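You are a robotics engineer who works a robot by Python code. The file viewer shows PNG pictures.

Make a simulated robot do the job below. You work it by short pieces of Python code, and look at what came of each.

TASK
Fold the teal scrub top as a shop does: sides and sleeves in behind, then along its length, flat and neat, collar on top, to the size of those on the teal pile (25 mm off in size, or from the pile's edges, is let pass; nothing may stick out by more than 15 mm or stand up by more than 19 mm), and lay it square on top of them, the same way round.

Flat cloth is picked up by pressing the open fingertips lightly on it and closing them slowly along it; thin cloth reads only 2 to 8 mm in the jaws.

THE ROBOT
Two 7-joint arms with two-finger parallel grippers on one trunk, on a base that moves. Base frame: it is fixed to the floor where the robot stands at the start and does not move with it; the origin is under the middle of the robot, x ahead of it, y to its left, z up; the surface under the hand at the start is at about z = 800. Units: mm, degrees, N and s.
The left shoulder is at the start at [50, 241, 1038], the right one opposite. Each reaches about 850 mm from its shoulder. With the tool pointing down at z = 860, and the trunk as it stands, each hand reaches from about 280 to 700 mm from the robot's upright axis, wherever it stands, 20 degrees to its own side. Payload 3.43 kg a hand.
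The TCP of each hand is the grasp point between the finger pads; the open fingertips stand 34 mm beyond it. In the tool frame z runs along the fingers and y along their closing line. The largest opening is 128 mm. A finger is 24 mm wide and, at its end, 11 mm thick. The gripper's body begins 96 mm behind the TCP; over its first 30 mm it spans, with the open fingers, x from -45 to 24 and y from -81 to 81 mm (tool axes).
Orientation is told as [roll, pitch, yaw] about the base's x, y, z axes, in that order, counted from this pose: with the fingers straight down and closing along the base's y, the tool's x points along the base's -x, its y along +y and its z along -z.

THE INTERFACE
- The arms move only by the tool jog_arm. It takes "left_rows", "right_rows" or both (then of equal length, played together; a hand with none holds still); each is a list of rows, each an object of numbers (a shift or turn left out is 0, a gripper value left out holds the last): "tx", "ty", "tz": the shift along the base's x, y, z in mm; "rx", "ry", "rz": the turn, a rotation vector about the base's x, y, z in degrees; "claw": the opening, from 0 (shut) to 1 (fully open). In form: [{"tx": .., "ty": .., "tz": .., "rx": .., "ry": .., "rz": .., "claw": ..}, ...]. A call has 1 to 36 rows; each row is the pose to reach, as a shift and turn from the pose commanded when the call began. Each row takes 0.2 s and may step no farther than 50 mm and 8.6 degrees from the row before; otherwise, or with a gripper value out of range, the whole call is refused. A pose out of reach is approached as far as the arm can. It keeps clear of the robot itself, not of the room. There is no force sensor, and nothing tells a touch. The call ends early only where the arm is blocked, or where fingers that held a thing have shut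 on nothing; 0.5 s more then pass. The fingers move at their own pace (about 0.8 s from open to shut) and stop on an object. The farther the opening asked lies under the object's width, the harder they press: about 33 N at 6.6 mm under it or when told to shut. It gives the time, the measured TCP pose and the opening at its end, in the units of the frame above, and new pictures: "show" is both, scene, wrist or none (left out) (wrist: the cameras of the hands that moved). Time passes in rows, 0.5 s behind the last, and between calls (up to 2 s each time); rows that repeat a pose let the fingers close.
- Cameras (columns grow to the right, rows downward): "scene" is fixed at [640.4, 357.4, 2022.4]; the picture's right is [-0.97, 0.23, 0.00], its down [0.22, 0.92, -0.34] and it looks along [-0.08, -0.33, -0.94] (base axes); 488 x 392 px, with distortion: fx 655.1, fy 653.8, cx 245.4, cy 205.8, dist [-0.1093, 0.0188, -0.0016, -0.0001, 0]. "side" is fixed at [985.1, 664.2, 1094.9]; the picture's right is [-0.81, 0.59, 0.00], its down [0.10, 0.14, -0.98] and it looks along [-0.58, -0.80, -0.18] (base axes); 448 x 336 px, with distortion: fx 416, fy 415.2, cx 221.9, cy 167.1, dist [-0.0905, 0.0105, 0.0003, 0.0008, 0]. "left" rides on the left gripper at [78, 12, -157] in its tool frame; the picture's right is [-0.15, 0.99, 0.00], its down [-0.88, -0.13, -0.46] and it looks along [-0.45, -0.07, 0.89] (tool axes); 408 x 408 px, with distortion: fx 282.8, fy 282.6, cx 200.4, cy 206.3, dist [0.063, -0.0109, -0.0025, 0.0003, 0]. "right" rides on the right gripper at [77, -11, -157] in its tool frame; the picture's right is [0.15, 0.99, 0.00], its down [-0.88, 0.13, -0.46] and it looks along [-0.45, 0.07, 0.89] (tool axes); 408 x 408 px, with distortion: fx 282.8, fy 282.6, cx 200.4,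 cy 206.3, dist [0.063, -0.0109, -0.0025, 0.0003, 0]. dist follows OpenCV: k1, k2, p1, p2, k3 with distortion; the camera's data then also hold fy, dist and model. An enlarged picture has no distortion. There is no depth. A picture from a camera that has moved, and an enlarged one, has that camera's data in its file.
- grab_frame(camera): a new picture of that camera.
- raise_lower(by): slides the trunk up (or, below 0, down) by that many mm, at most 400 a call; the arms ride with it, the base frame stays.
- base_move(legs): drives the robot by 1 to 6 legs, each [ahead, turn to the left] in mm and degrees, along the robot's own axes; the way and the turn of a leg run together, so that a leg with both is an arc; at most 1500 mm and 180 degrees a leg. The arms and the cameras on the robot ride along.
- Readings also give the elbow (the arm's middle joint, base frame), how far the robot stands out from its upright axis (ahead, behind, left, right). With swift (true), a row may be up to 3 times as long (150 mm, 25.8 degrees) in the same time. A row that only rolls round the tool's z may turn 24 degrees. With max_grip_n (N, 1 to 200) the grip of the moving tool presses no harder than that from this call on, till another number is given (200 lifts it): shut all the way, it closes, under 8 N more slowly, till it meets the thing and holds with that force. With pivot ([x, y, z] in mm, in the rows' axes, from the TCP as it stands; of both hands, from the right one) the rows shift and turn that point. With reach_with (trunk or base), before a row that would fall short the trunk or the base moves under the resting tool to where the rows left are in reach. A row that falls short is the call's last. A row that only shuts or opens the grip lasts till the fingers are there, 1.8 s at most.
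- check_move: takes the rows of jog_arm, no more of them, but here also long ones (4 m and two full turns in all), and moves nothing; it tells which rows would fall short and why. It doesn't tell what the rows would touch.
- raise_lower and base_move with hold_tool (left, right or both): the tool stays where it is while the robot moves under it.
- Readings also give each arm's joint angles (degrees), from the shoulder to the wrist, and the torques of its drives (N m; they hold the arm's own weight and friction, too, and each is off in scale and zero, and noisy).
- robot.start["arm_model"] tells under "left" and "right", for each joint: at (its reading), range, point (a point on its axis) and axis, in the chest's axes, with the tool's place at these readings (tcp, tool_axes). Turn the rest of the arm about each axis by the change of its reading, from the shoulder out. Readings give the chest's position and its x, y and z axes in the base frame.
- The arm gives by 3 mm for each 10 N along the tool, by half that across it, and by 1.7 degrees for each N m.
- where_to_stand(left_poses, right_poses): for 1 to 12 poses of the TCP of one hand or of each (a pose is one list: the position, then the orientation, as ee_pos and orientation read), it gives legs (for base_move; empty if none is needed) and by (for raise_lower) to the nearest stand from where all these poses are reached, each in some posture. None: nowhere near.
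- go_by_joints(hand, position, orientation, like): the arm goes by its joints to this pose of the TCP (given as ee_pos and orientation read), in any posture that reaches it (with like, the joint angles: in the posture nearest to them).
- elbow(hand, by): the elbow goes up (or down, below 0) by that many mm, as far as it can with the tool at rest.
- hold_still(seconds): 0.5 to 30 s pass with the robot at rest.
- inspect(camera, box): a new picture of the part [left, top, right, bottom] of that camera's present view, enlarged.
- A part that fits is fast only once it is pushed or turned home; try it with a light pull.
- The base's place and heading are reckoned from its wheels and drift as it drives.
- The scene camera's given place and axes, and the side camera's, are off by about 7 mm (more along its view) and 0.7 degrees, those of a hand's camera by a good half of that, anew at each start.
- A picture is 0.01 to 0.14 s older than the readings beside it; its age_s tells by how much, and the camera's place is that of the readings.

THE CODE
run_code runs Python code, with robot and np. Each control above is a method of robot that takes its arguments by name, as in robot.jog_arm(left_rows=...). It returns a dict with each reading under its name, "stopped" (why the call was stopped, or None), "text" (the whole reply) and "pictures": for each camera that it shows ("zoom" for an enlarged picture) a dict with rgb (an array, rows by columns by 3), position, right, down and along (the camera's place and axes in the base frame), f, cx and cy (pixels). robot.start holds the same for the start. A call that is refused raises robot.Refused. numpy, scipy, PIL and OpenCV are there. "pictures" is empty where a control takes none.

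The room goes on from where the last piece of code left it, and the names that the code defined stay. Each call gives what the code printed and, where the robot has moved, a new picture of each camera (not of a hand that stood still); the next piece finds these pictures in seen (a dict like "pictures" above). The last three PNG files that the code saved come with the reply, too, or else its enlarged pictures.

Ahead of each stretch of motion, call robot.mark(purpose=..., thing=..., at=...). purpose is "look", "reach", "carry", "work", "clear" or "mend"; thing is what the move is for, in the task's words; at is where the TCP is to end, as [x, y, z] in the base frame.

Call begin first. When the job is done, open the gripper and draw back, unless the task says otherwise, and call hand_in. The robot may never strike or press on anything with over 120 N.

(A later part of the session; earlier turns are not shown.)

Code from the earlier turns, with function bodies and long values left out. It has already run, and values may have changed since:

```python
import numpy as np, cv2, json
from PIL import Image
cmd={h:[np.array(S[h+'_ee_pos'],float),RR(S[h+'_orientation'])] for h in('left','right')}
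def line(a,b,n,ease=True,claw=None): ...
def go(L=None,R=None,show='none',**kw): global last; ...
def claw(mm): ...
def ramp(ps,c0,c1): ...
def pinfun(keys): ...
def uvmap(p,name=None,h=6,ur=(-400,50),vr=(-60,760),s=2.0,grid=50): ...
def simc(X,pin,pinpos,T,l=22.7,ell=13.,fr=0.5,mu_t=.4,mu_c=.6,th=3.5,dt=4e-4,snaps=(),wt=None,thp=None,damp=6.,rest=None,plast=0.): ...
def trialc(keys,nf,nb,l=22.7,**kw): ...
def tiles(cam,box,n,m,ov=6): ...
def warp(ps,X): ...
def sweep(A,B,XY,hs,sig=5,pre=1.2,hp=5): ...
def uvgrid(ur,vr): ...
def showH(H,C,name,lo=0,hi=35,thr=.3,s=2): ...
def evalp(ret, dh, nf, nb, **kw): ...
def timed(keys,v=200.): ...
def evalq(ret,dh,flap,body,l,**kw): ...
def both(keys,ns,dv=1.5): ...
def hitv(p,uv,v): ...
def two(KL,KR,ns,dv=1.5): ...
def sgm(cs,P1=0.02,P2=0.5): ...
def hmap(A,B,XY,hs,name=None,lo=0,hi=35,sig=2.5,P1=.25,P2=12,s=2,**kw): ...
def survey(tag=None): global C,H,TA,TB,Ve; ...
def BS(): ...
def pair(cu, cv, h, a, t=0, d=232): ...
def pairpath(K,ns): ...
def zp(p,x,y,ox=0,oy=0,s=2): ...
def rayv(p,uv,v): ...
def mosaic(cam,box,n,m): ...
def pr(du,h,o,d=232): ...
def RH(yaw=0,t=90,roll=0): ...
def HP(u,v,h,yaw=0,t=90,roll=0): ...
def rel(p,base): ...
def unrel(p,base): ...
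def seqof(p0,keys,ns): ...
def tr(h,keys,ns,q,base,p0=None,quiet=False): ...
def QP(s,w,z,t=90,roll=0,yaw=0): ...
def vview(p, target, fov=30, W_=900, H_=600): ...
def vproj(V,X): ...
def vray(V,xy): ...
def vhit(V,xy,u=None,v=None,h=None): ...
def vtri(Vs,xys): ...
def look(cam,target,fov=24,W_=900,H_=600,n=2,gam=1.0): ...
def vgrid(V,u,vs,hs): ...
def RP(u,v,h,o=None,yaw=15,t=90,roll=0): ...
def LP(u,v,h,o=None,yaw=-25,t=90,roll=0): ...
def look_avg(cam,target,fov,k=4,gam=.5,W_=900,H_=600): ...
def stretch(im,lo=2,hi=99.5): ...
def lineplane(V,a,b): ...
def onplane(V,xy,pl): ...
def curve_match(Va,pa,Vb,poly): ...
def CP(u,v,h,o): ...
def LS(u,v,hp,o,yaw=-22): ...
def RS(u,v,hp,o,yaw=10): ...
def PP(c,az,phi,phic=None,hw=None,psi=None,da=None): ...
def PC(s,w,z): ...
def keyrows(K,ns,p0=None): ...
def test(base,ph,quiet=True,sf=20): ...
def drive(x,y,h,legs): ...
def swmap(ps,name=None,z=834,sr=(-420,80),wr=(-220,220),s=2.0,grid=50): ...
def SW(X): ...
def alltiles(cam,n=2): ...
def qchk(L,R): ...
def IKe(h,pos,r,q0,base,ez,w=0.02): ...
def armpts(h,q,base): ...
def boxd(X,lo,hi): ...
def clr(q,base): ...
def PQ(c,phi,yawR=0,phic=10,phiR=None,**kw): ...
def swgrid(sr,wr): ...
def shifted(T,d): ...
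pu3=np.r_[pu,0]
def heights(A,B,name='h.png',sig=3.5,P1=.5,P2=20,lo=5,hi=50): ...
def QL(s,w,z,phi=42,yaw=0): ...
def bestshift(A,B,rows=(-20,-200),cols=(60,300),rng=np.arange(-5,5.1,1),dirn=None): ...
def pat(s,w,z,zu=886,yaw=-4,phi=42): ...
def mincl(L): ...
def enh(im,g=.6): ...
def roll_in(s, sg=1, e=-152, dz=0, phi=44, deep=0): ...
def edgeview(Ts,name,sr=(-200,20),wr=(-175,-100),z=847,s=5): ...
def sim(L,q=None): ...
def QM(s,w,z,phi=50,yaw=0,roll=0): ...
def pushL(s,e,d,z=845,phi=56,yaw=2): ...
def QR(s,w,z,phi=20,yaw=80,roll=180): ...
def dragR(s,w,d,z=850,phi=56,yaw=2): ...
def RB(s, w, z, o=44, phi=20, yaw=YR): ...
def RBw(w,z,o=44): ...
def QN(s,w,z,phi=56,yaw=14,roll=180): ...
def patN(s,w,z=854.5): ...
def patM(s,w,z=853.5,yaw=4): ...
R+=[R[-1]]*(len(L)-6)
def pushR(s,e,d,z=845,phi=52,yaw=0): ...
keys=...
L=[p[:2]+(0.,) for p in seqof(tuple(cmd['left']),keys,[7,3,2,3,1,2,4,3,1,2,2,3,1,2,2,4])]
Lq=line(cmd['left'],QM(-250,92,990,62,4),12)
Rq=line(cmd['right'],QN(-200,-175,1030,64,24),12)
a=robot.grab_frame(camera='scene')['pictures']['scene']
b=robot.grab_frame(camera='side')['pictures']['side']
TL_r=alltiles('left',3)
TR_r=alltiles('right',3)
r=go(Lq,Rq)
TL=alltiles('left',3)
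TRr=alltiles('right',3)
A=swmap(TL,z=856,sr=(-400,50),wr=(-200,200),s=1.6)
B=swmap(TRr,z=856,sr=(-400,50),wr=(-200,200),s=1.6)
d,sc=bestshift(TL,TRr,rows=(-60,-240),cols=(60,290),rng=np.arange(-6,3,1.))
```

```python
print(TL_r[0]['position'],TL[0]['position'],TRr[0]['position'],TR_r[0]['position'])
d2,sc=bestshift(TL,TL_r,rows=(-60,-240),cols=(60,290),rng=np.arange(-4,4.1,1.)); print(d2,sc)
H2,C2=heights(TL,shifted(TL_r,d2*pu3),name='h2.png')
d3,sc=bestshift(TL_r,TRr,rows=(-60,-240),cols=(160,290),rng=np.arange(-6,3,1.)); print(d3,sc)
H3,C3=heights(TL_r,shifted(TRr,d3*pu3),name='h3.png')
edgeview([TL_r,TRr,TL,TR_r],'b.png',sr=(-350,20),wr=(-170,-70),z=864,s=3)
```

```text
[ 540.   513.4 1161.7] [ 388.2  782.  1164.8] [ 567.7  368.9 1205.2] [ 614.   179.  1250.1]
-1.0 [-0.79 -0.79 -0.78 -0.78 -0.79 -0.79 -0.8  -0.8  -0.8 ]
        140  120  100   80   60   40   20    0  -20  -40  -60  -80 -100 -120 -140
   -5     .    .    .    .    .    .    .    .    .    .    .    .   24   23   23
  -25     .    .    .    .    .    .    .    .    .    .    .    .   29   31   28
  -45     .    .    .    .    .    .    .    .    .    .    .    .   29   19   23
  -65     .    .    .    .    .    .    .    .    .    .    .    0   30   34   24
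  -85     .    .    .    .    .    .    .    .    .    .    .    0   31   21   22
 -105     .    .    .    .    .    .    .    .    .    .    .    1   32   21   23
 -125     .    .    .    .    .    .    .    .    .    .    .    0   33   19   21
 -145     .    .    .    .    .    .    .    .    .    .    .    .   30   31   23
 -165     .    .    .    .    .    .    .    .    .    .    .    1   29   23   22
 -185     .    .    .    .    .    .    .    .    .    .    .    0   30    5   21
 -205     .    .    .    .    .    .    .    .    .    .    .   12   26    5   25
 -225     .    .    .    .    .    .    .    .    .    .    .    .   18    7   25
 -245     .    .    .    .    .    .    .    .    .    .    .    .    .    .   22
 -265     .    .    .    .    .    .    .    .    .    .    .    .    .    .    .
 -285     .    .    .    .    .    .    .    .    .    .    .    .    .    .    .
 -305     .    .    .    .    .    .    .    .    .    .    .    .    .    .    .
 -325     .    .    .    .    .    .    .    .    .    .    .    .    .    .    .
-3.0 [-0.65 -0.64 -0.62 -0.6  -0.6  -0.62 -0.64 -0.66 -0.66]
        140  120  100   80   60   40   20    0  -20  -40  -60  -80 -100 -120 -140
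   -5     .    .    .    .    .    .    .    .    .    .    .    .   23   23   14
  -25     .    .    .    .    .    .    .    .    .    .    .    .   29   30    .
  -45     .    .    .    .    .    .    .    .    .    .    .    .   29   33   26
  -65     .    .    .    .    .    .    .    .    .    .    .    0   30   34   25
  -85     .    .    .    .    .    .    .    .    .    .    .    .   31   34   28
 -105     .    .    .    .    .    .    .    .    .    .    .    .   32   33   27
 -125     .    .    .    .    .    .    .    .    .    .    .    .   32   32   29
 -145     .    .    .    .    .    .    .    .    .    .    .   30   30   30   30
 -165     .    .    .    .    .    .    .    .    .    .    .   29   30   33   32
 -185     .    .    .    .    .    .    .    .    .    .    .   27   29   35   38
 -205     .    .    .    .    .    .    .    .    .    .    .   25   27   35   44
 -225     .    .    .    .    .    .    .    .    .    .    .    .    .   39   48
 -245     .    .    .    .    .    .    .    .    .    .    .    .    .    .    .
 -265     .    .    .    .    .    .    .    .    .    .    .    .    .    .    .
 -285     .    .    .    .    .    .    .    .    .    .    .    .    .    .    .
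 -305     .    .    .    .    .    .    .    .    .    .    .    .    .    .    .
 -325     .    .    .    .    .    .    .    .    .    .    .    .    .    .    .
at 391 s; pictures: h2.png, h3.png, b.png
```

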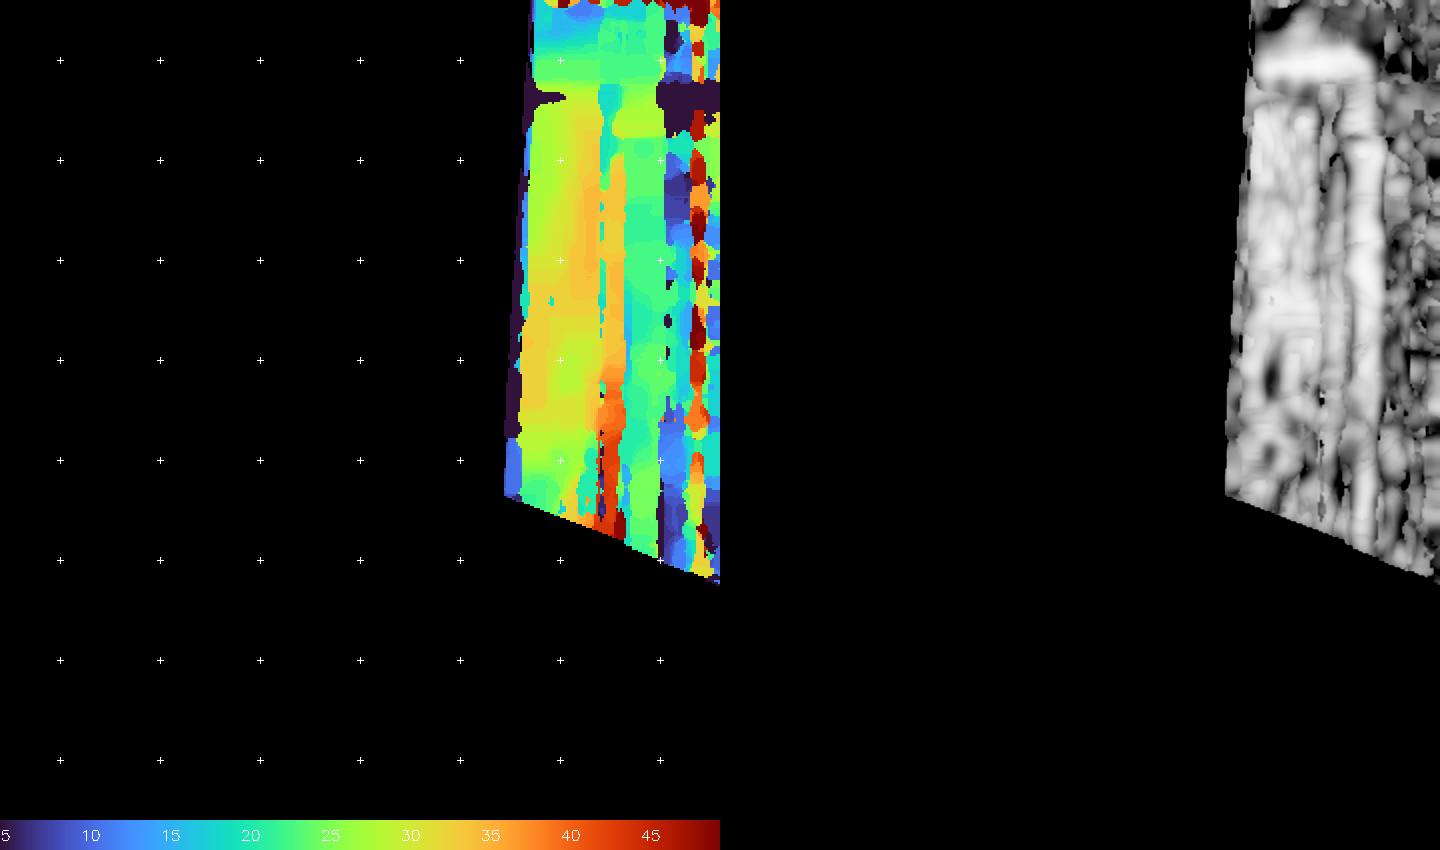

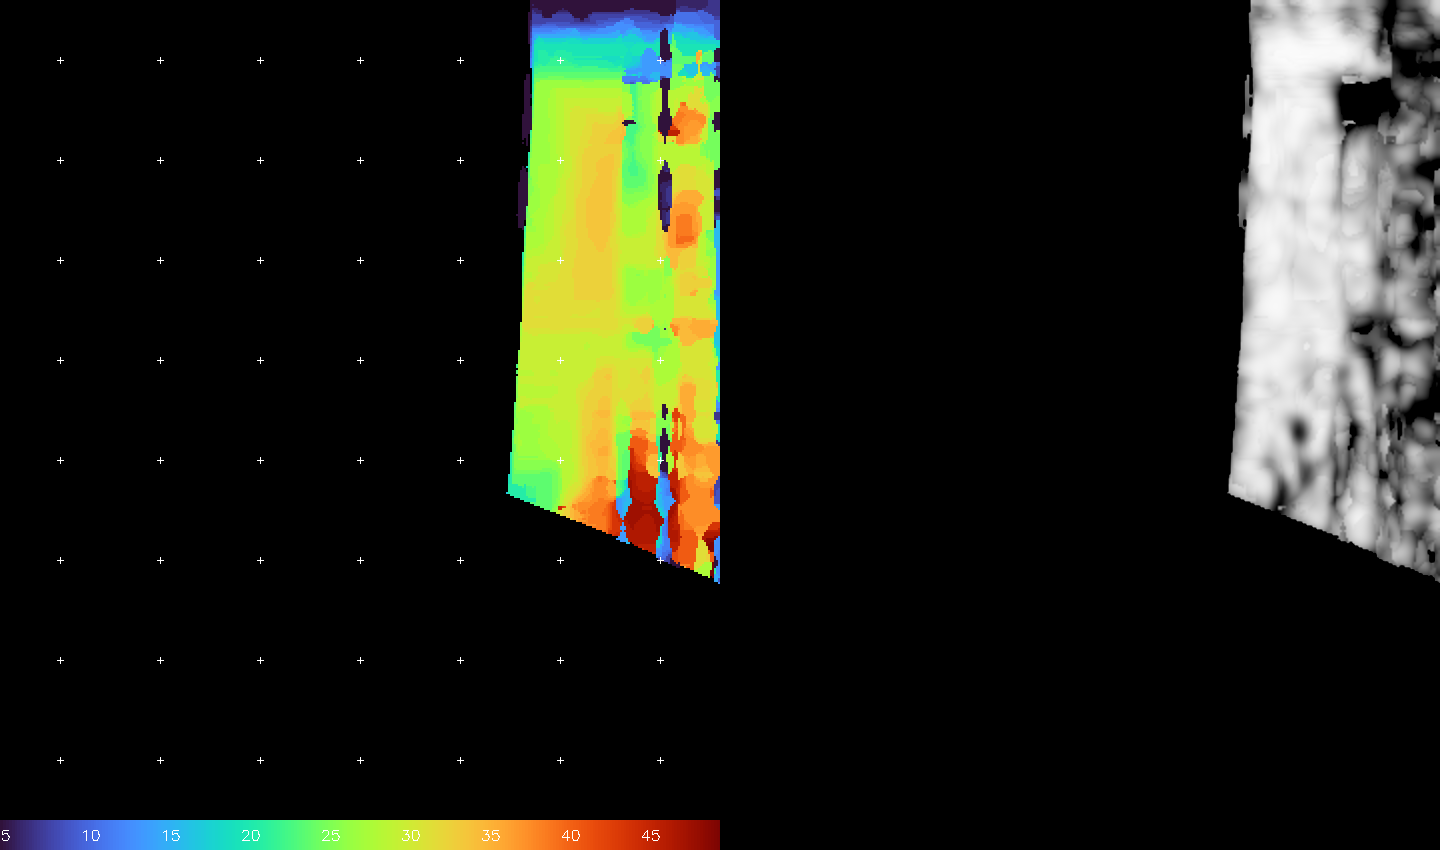

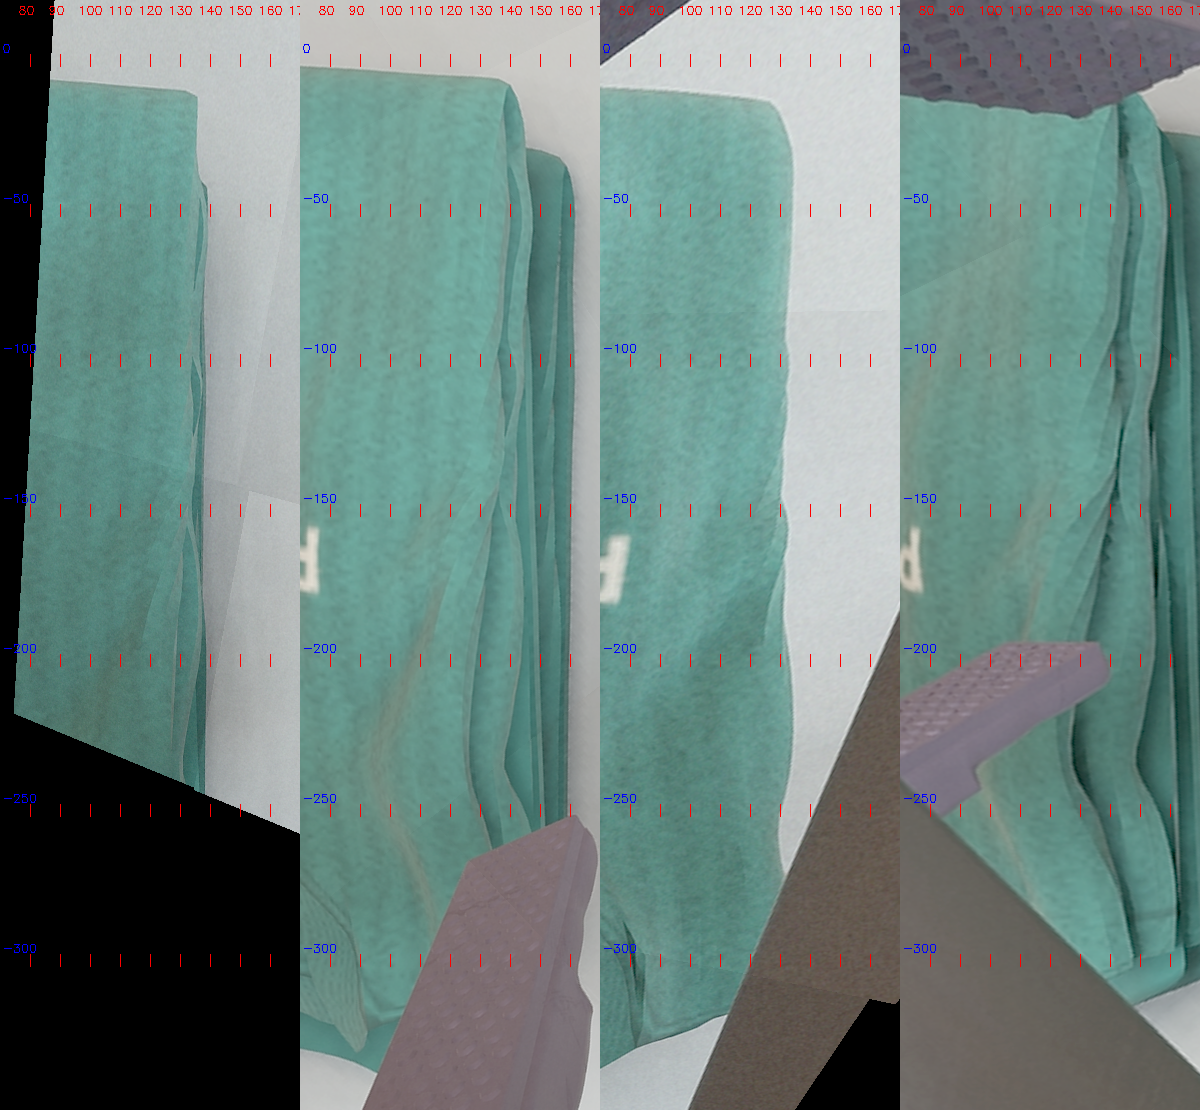

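```python
def patN(s,w,z=852.5,phi=62,yaw=28): return [QN(s,w,884,phi,yaw),QN(s,w,z+6,phi,yaw),QN(s,w,z,phi,yaw),QN(s,w,z,phi,yaw),QN(s,w,884,phi,yaw)]
for phi,yaw in((64,24),(62,28),(60,32),(56,32)):
    keys=patN(-230,-117,phi=phi,yaw=yaw)+patN(-76,-114,phi=phi,yaw=yaw)+[QN(-200,-175,1030,64,24)]
    Rq=seqof(cmd['right'],keys,[6,2,1,2,2,5,2,1,2,2,6])
    print(phi,yaw,len(Rq),qchk(None,Rq))
```

```text
64 24 31 right hand would fall short: row 16, 17, 18, 19, 20, 21, 22, 23, 24, 25, 26 (row 16: the arm would meet the ro
62 28 31 right hand would fall short: row 17, 18, 19, 20, 21, 22, 23, 24, 25 (row 17: the arm would meet the robot's bo
60 32 31 right hand would fall short: row 18, 19, 20, 21, 22, 23, 24, 25 (row 18: the arm would meet the robot's body; 
56 32 31 every row is in reach
at 391 s; pictures: scene, side
```

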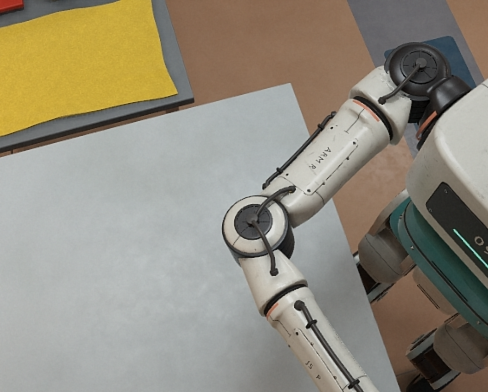

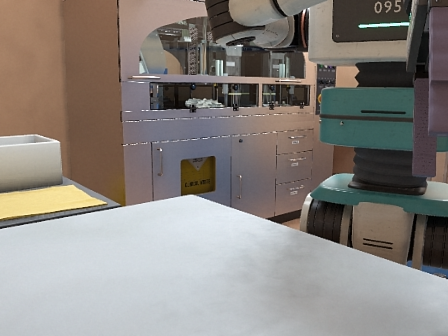

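```python
k1=patN(-230,-117,z=853.5,phi=56,yaw=33); k2=patN(-76,-114,z=853.5,phi=55,yaw=36)
a=ramp(line(cmd['right'],k1[0],6,ease=False),claw(100),0)
a=[(p[0],p[1],max(0,claw(120)*(1-(i+1)/3))) for i,p in enumerate(a)]
b=seqof(k1[0],k1[1:]+k2,[2,1,2,2,5,2,1,2,2])
c=ramp(line(k2[-1],QN(-200,-175,1030,64,24),7),0,claw(120))
c=[(p[0],p[1],min(claw(120),claw(120)*i/4)) for i,p in enumerate(c)]
Rq=a+b+c
t=qchk(None,Rq); print(len(Rq),t)
if t.startswith('every'):
    robot.mark(purpose='work',thing='folded teal scrub top: pat its right edge flat',at=[float(x) for x in k2[2][0]])
    r=go(None,a+b)
    if not r['stopped']:
        robot.mark(purpose='clear',thing='folded teal scrub top on the pile',at=[float(x) for x in c[-1][0]])
        r=go(None,c)
        TL0,TR0=TL,TRr
        TL=alltiles('left',3); TRr=alltiles('right',3)
        A=swmap(TL,z=856,sr=(-400,50),wr=(-200,200),s=1.6); B=swmap(TRr,z=856,sr=(-400,50),wr=(-200,200),s=1.6)
        Image.fromarray(np.hstack([A,B])).save('a.png')
        edgeview([TR0,TRr,TL0,TL],'b.png',sr=(-350,20),wr=(-170,-70),z=864,s=3)
        d,sc=bestshift(TL,TRr,rows=(-60,-240),cols=(60,290),rng=np.arange(-6,3,1.)); print(d,sc)
        H,C=heights(TL,shifted(TRr,d*pu3))
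```

```text
32 every row is in reach
left [470.3, 722.9, 1020.2] [27.9, -0.1, -75.4] open 119.9 | cmd [ 471.1  722.3 1020. ] | q [83.5, 73.8, -82.9, 104.0, 78.8, -65.0, -68.8] tq [10.44, 1.06, 7.0, -1.14, -0.26, 0.21, -0.02]
right [682.0, 542.3, 910.7] [-35.1, 0.2, 136.6] open 0.0 | cmd [682.3 542.  911.9] | q [74.4, -11.7, -89.2, 43.5, 52.3, -54.3, -45.6] tq [11.5, -2.71, 4.61, 1.6, -0.45, 0.48, -0.15]
t 396.1 stopped None chest [152.1, 151.3, 1232.1] base [149.8, 153.5, 25.8]
left [470.4, 722.9, 1020.2] [27.9, -0.1, -75.4] open 119.9 | cmd [ 471.1  722.3 1020. ] | q [83.5, 73.8, -82.9, 104.0, 78.8, -65.0, -68.8] tq [10.29, 0.38, 6.89, -0.92, -0.3, 0.24, 0.02]
right [573.0, 465.0, 1059.9] [-26.0, 0.1, 124.8] open 119.9 | cmd [ 573.   464.8 1060.6] | q [87.8, -2.8, -80.1, 81.0, 61.3, -91.7, -18.5] tq [11.05, -0.54, 6.0, 1.02, -0.59, -0.06, -0.14]
t 398.1 stopped None chest [152.2, 151.3, 1232.3] base [149.8, 153.5, 25.8]
-3.0 [0.61 0.64 0.69 0.7  0.66 0.62 0.61 0.6  0.59]
        140  120  100   80   60   40   20    0  -20  -40  -60  -80 -100 -120 -140
   -5    21   22   25   30   35   15   34   30   17    .    .   22   22   20   21
  -25    32   12   32    .   30   17    .    .   26    .   28   28   29   30   22
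  -45    23    .    .    .   29   29   37   13   35   21   29   27   26   31   31
  -65    34   18   25   25   29   36   39   13   33   28   27   24   25   28   28
  -85    37   18   25   28   30   25   28   14   19   29   24   23   23   26   26
 -105    39   29   28   29   26   18   34   26   28   31   25   28   27   20   20
 -125    39   30   29   29   23   27   28   27   26   30   27   32   30   31   22
 -145    40   29   29   30   24   27   30   28   25   31   26   32   30   32   26
 -165    37   29   29   26   25   27   30   29   25   29   24   31   31   37   25
 -185    33   29   26   22   25   26   27   28   24   27   22   28   30   24   26
 -205     .   27   24   22   26   21   27   26   23   27   22   25   27   23   26
 -225    34   34   24   11   27   18   22   20   20   25   20   21   28   33   21
 -245    26   33   24   11   24   16   15   14   16   23   20   20   25   30   21
 -265     .   30    .   11   22   15   11    9   13   18   21   20   23   29   28
 -285    32   40   32   13    6    .   10    9   10   11   21   25   32   34    .
 -305    29   16   25    8    8    6    .    7   11   13   20   27    .   34    0
 -325     5   11    .   15   13    4    4    .    8    6    5   34   34   34   10
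at 398 s; pictures: scene, side, a.png, b.png, h.png
```

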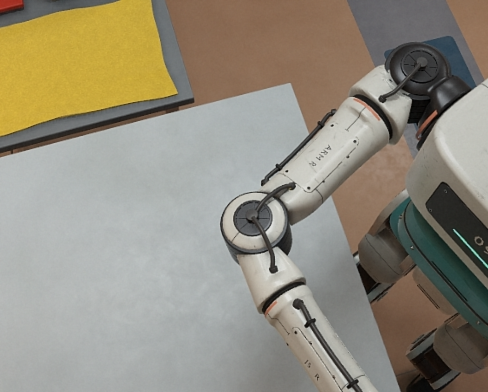

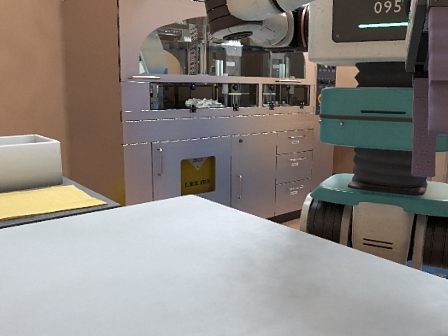

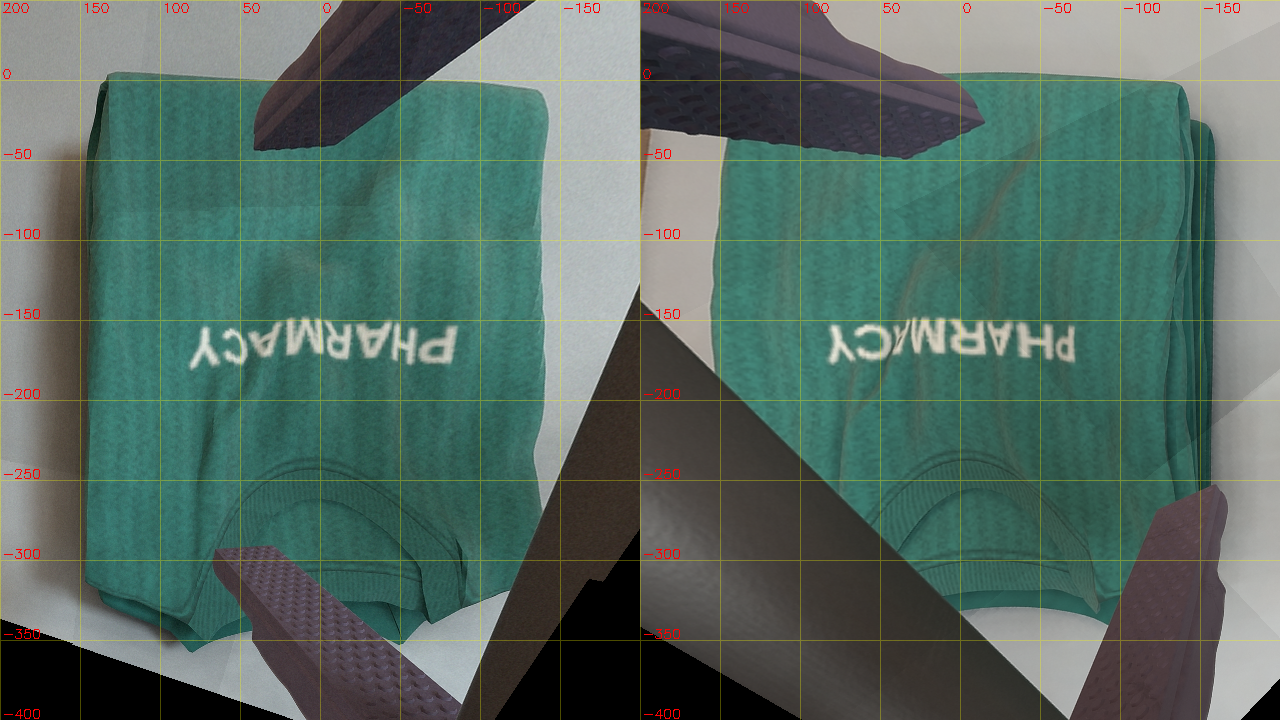

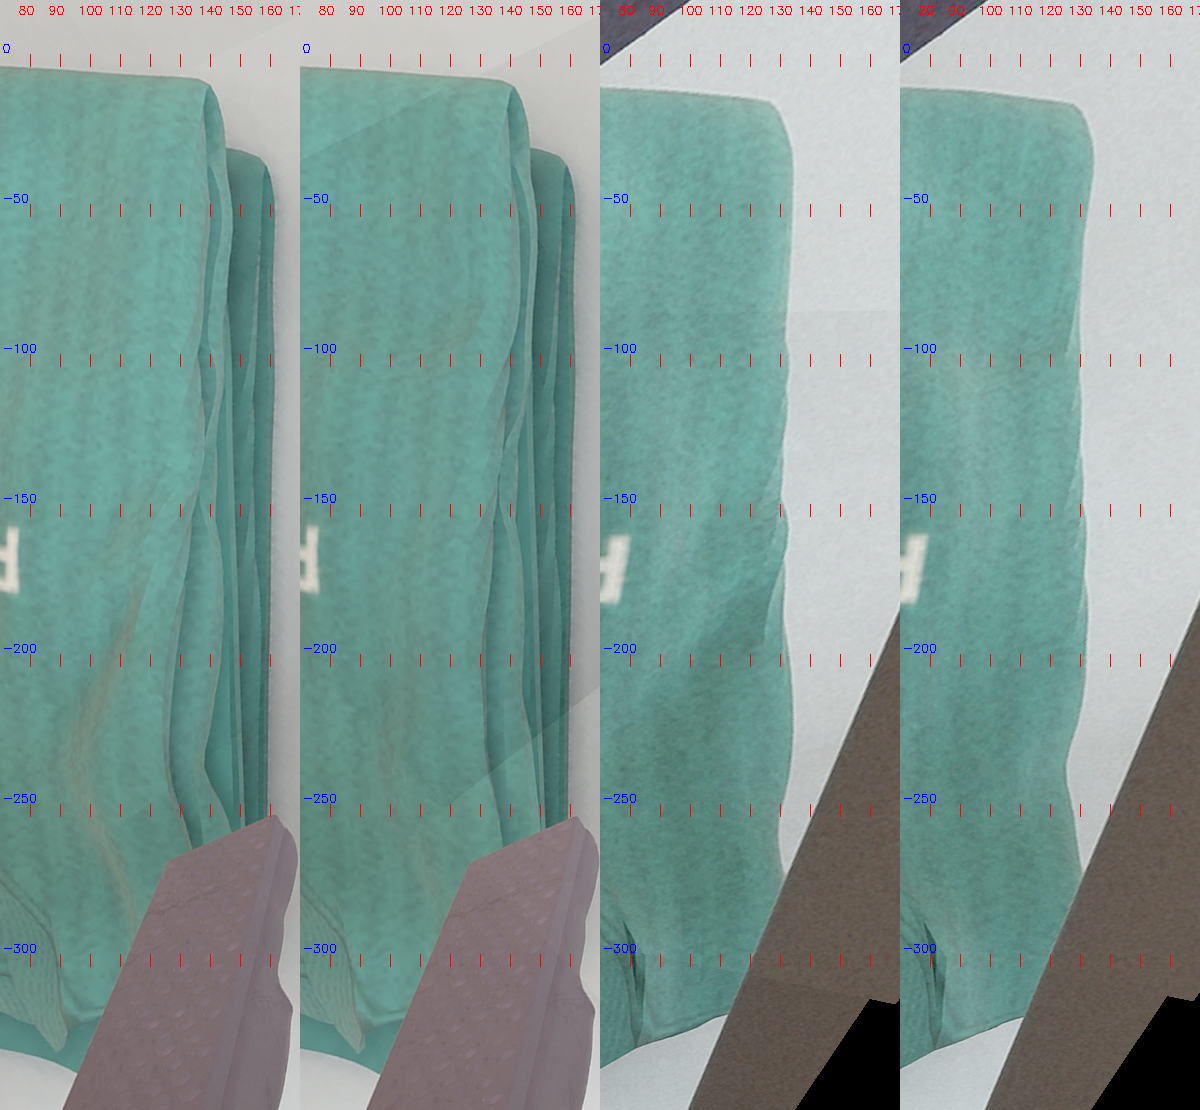

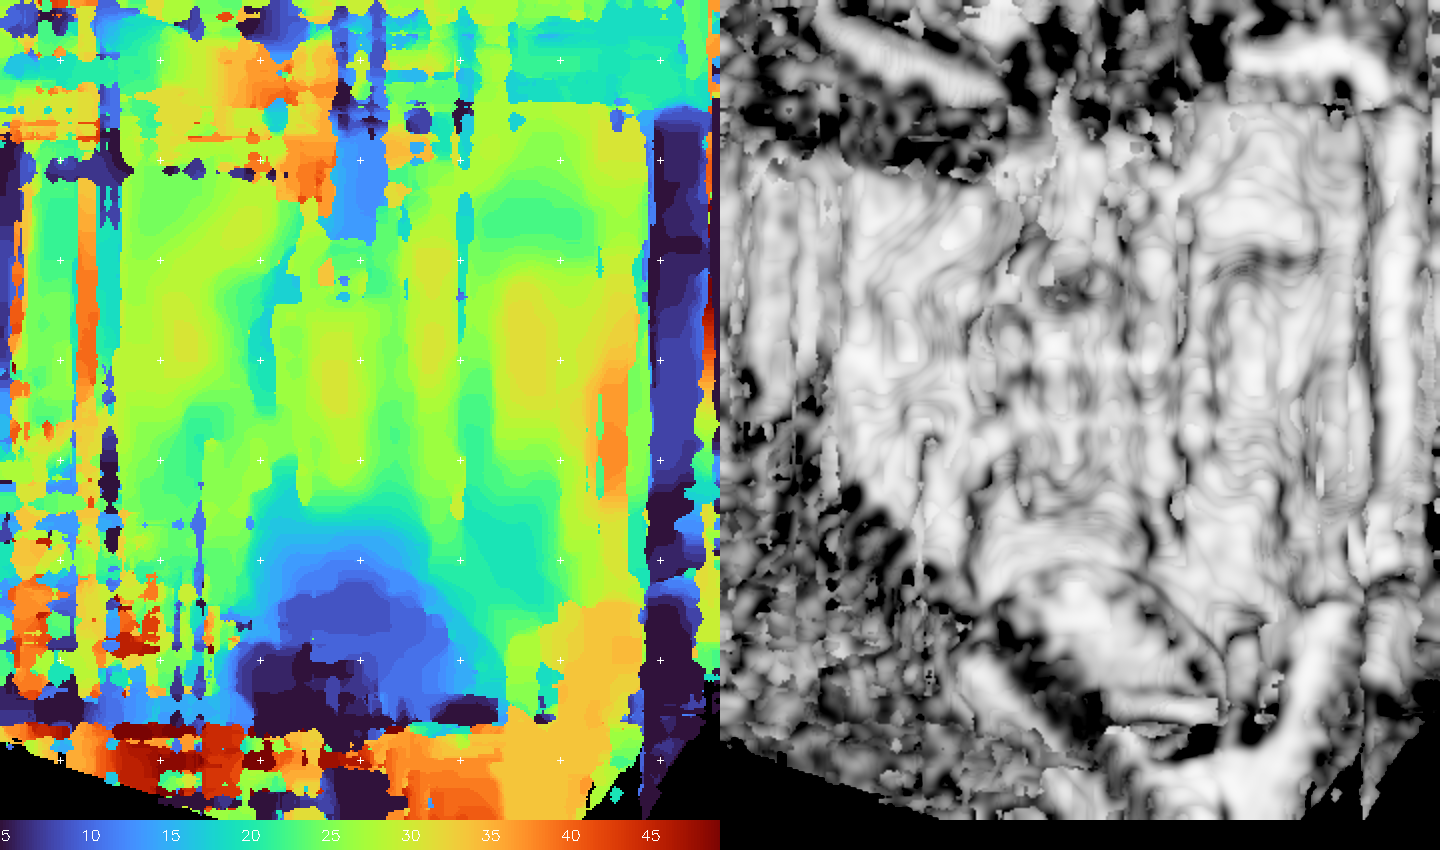

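```python
TRs=shifted(TRr,d*pu3)
def patch(T_,z,sr,wr): 
    im=swmap(T_,z=z,sr=sr,wr=wr,s=3,grid=0).astype(np.float32); return im
def hp(im):
    g=im.mean(2); return cv2.GaussianBlur(g,(0,0),1.5)-cv2.GaussianBlur(g,(0,0),6)
for s0 in (-45,-75,-105,-135,-165,-185,-205,-230,-250):
    row=[]
    for w0 in (-85,-100,-110,-117,-122):
        sc=[]
        hs=np.arange(20,44,1.)
        for h in hs:
            sr=(s0-12,s0+12); wr=(w0-3.5,w0+3.5)
            a_=patch(TL,834+h,sr,wr); b_=patch(TRs,834+h,sr,wr)
            if a_[...,0].max()>120: sc.append(-1); continue
            ga=cv2.GaussianBlur(a_[...,1],(0,0),1.3); gb=cv2.GaussianBlur(b_[...,1],(0,0),1.3)
            ga=ga-cv2.GaussianBlur(ga,(0,0),7); gb=gb-cv2.GaussianBlur(gb,(0,0),7)
            sc.append(float((ga*gb).sum()/np.sqrt((ga**2).sum()*(gb**2).sum()+1e-9)))
        i=int(np.argmax(sc)); row.append('%2d(%.2f)'%(hs[i],sc[i]))
    print(s0,row)
p=robot.inspect(camera='right',box=[110,50,330,270])['pictures']['zoom']
q=robot.inspect(camera='left',box=[20,40,340,360])['pictures']['zoom']
Image.fromarray(p['rgb']).save('a.png'); Image.fromarray(q['rgb']).save('b.png')
```

```text
-45 ['26(0.59)', '26(0.64)', '27(0.34)', '30(0.41)', '31(0.72)']
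-75 ['23(0.67)', '23(0.62)', '23(0.46)', '24(0.41)', '27(0.32)']
-105 ['24(0.24)', '42(0.32)', '29(0.32)', '30(0.49)', '30(0.47)']
-135 ['33(0.74)', '30(0.71)', '30(0.66)', '31(0.62)', '32(0.65)']
-165 ['32(0.78)', '30(0.74)', '32(0.57)', '35(0.65)', '35(0.70)']
-185 ['31(0.49)', '31(0.48)', '33(0.71)', '35(0.79)', '35(0.47)']
-205 ['25(0.60)', '27(0.44)', '30(0.61)', '34(0.63)', '35(0.63)']
-230 ['21(0.76)', '26(0.33)', '30(0.63)', '20(0.37)', '28(0.51)']
-250 ['20(0.76)', '24(0.43)', '28(0.48)', '28(0.33)', '28(0.24)']
at 398 s; pictures: a.png, b.png
```

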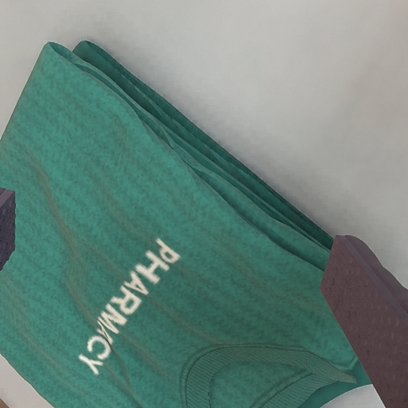

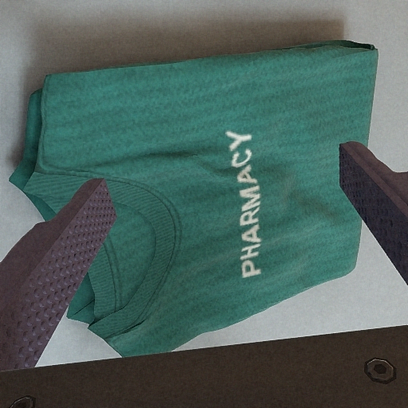

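```python
k1=patN(-170,-117,z=853.5,phi=56,yaw=34)
a=line(cmd['right'],k1[0],6,ease=False)
a=[(p[0],p[1],max(0,claw(120)*(1-(i+1)/3))) for i,p in enumerate(a)]
b=seqof(k1[0],k1[1:],[2,1,2,2])
c=line(k1[-1],QN(-200,-175,1030,64,24),6)
c=[(p[0],p[1],min(claw(120),claw(120)*i/4)) for i,p in enumerate(c)]
t=qchk(None,a+b+c); print(t)
if t.startswith('every'):
    robot.mark(purpose='work',thing='folded teal scrub top: pat its right edge flat',at=[float(x) for x in k1[2][0]])
    r=go(None,a+b)
    if not r['stopped']:
        robot.mark(purpose='clear',thing='folded teal scrub top on the pile',at=[float(x) for x in c[-1][0]])
        r=go(None,c)
        TL0,TR0=TL,TRr
        TL=alltiles('left',3); TRr=alltiles('right',3)
        A=swmap(TL,z=856,sr=(-400,50),wr=(-200,200),s=1.6); B=swmap(TRr,z=856,sr=(-400,50),wr=(-200,200),s=1.6)
        Image.fromarray(np.hstack([A,B])).save('a.png')
        edgeview([TR0,TRr,TL0,TL],'b.png',sr=(-350,20),wr=(-170,-70),z=864,s=3)
        d,sc=bestshift(TL,TRr,rows=(-60,-240),cols=(60,290),rng=np.arange(-6,3,1.)); print(d,sc)
        H,C=heights(TL,shifted(TRr,d*pu3))
```

```text
every row is in reach
left [470.3, 722.9, 1020.3] [27.9, -0.1, -75.4] open 119.9 | cmd [ 471.1  722.3 1020. ] | q [83.5, 73.8, -82.8, 104.0, 78.8, -65.0, -68.8] tq [10.16, 1.25, 7.09, -1.21, -0.26, 0.25, 0.03]
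right [589.9, 522.2, 911.4] [-34.1, 0.1, 134.8] open 0.0 | cmd [590.4 522.4 912.2] | q [73.9, -7.3, -93.0, 68.1, 44.5, -66.8, -24.3] tq [10.06, -3.07, 5.68, 1.35, -0.78, 0.16, -0.09]
t 401.0 stopped None chest [152.1, 151.2, 1231.9] base [149.8, 153.5, 25.8]
left [470.3, 723.0, 1020.2] [27.9, -0.1, -75.4] open 119.9 | cmd [ 471.1  722.3 1020. ] | q [83.5, 73.8, -82.9, 104.0, 78.8, -65.0, -68.8] tq [10.06, 0.81, 7.2, -1.03, -0.25, 0.26, -0.01]
right [572.2, 464.7, 1059.7] [-25.9, 0.1, 125.0] open 119.2 | cmd [ 573.   464.8 1060.6] | q [87.4, -2.9, -79.7, 81.1, 61.0, -92.1, -18.8] tq [10.67, -1.03, 5.91, 1.33, -0.66, 0.18, -0.12]
t 402.9 stopped None chest [152.1, 151.4, 1232.3] base [149.8, 153.5, 25.8]
-3.0 [0.62 0.65 0.7  0.7  0.66 0.62 0.61 0.6  0.6 ]
        140  120  100   80   60   40   20    0  -20  -40  -60  -80 -100 -120 -140
   -5    28   24   29   35   40   18    .   30    .    .   24   19   21   20   20
  -25    23    .   31   37   40   13   44   12    .   11    6   18   18   20   22
  -45     7    5    .    .   49    5   40   14   26   20   27   17   26   31   31
  -65    21    7   24   25   29    5   46   13   24   27   27   24   25   29   30
  -85    22   18   25   28   30   35   28   24   25   29   25   24   25   28   29
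 -105    19   28   28   29   26   18   26   25   27   30   26   29   28   30   21
 -125    39   30   29   28   23   27   28   27   26   30   27   32   30   31   34
 -145    20   29   29   30   24   27   29   28   26   30   26   32   29   31   24
 -165    36   29   28   26   25   27   30   29   26   28   24   31   27   30   21
 -185    33   29   26   22   25   26   27   29   23   27   23   28   26   31   23
 -205    38   28   23   22   26   21   26   26   23   27   23   26   27   33   26
 -225    24    .   23   26   26   17   21   20   20   25   20   21   28   32   23
 -245    25   42   24   24   24   16   15   13   15   23   20   20   23   19   22
 -265     .   30   30   27   22   14   12    9   12   18   21   20   22   30   28
 -285    42   40   31   13    .    .    9    9    9   11   19   24   32   34   32
 -305    18   16   16    8    8    6    .    7   10   12   20   27   32   34   24
 -325     5   14    6    .   13    5    4    .    7    5    4   33    .   34   10
at 403 s; pictures: scene, side, a.png, b.png, h.png
```

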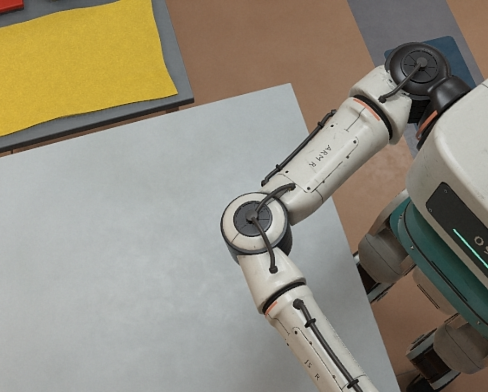

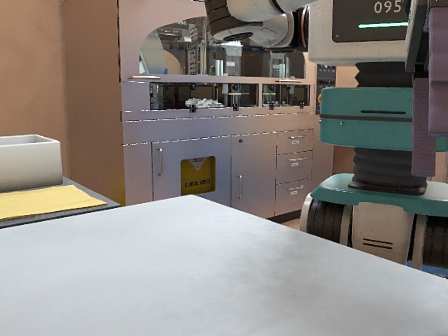

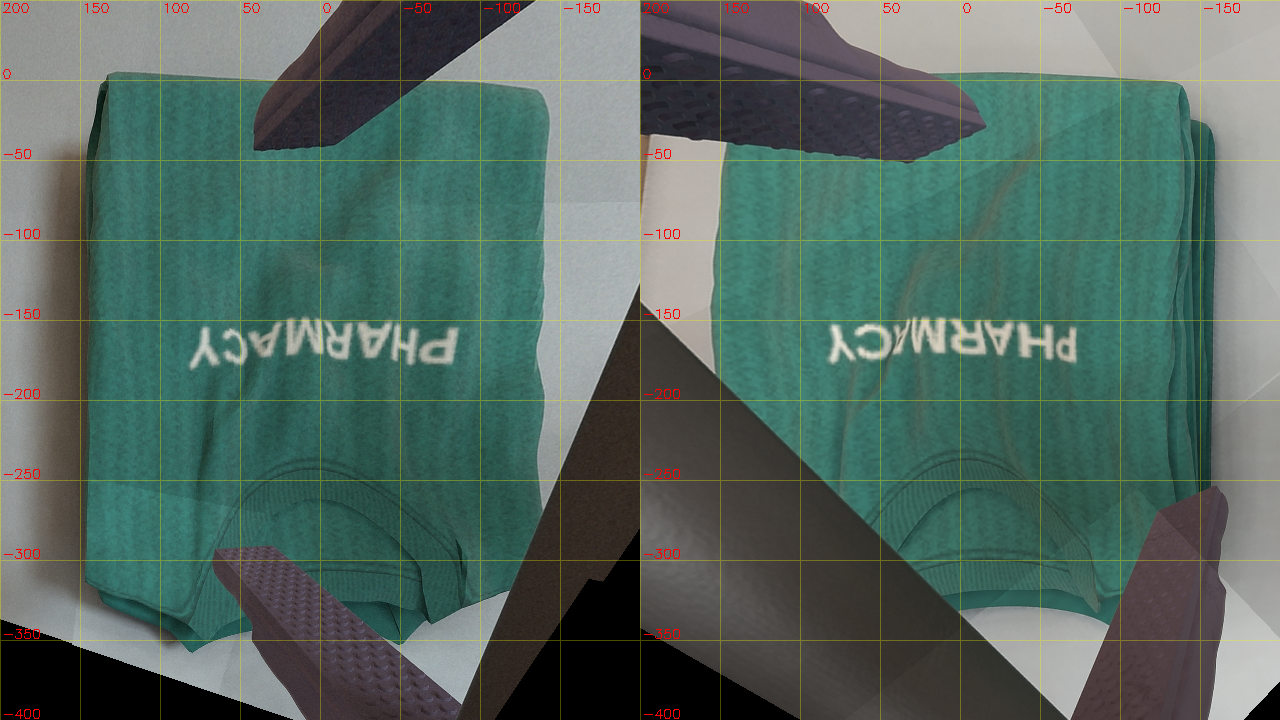

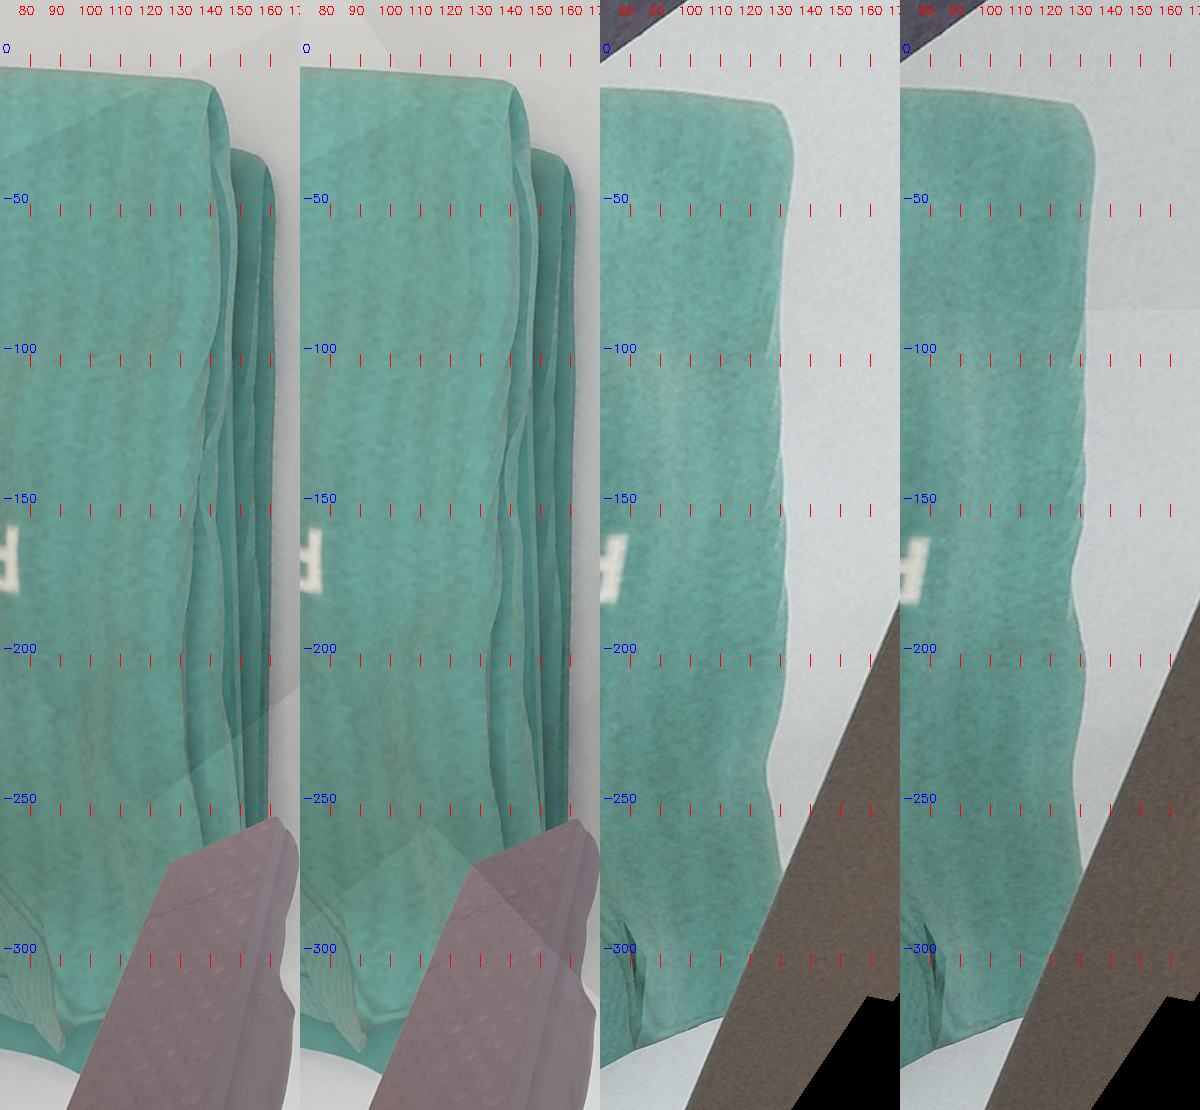

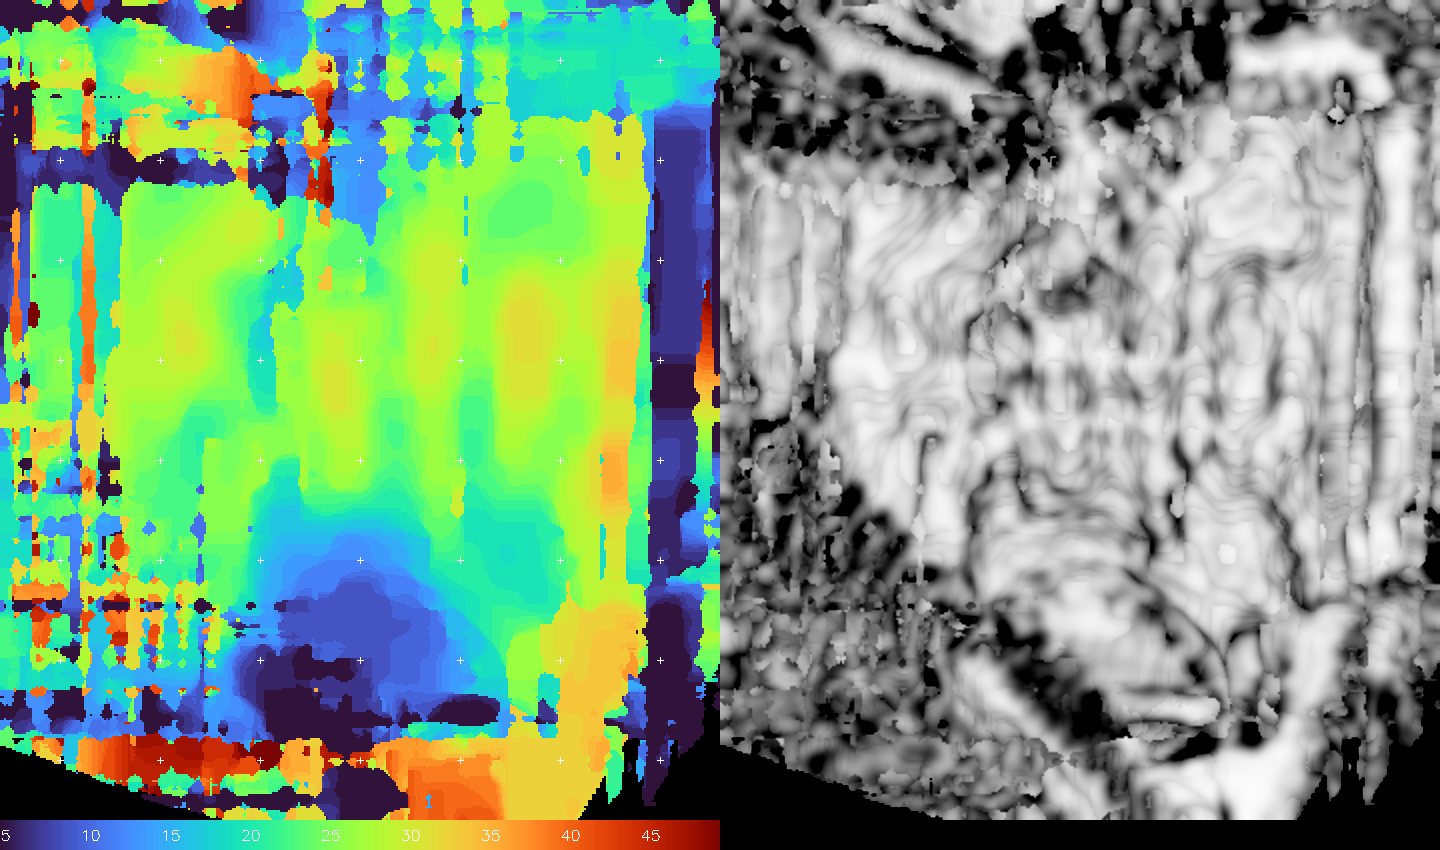

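Request:
hand_in()

```text
Handed in.
```

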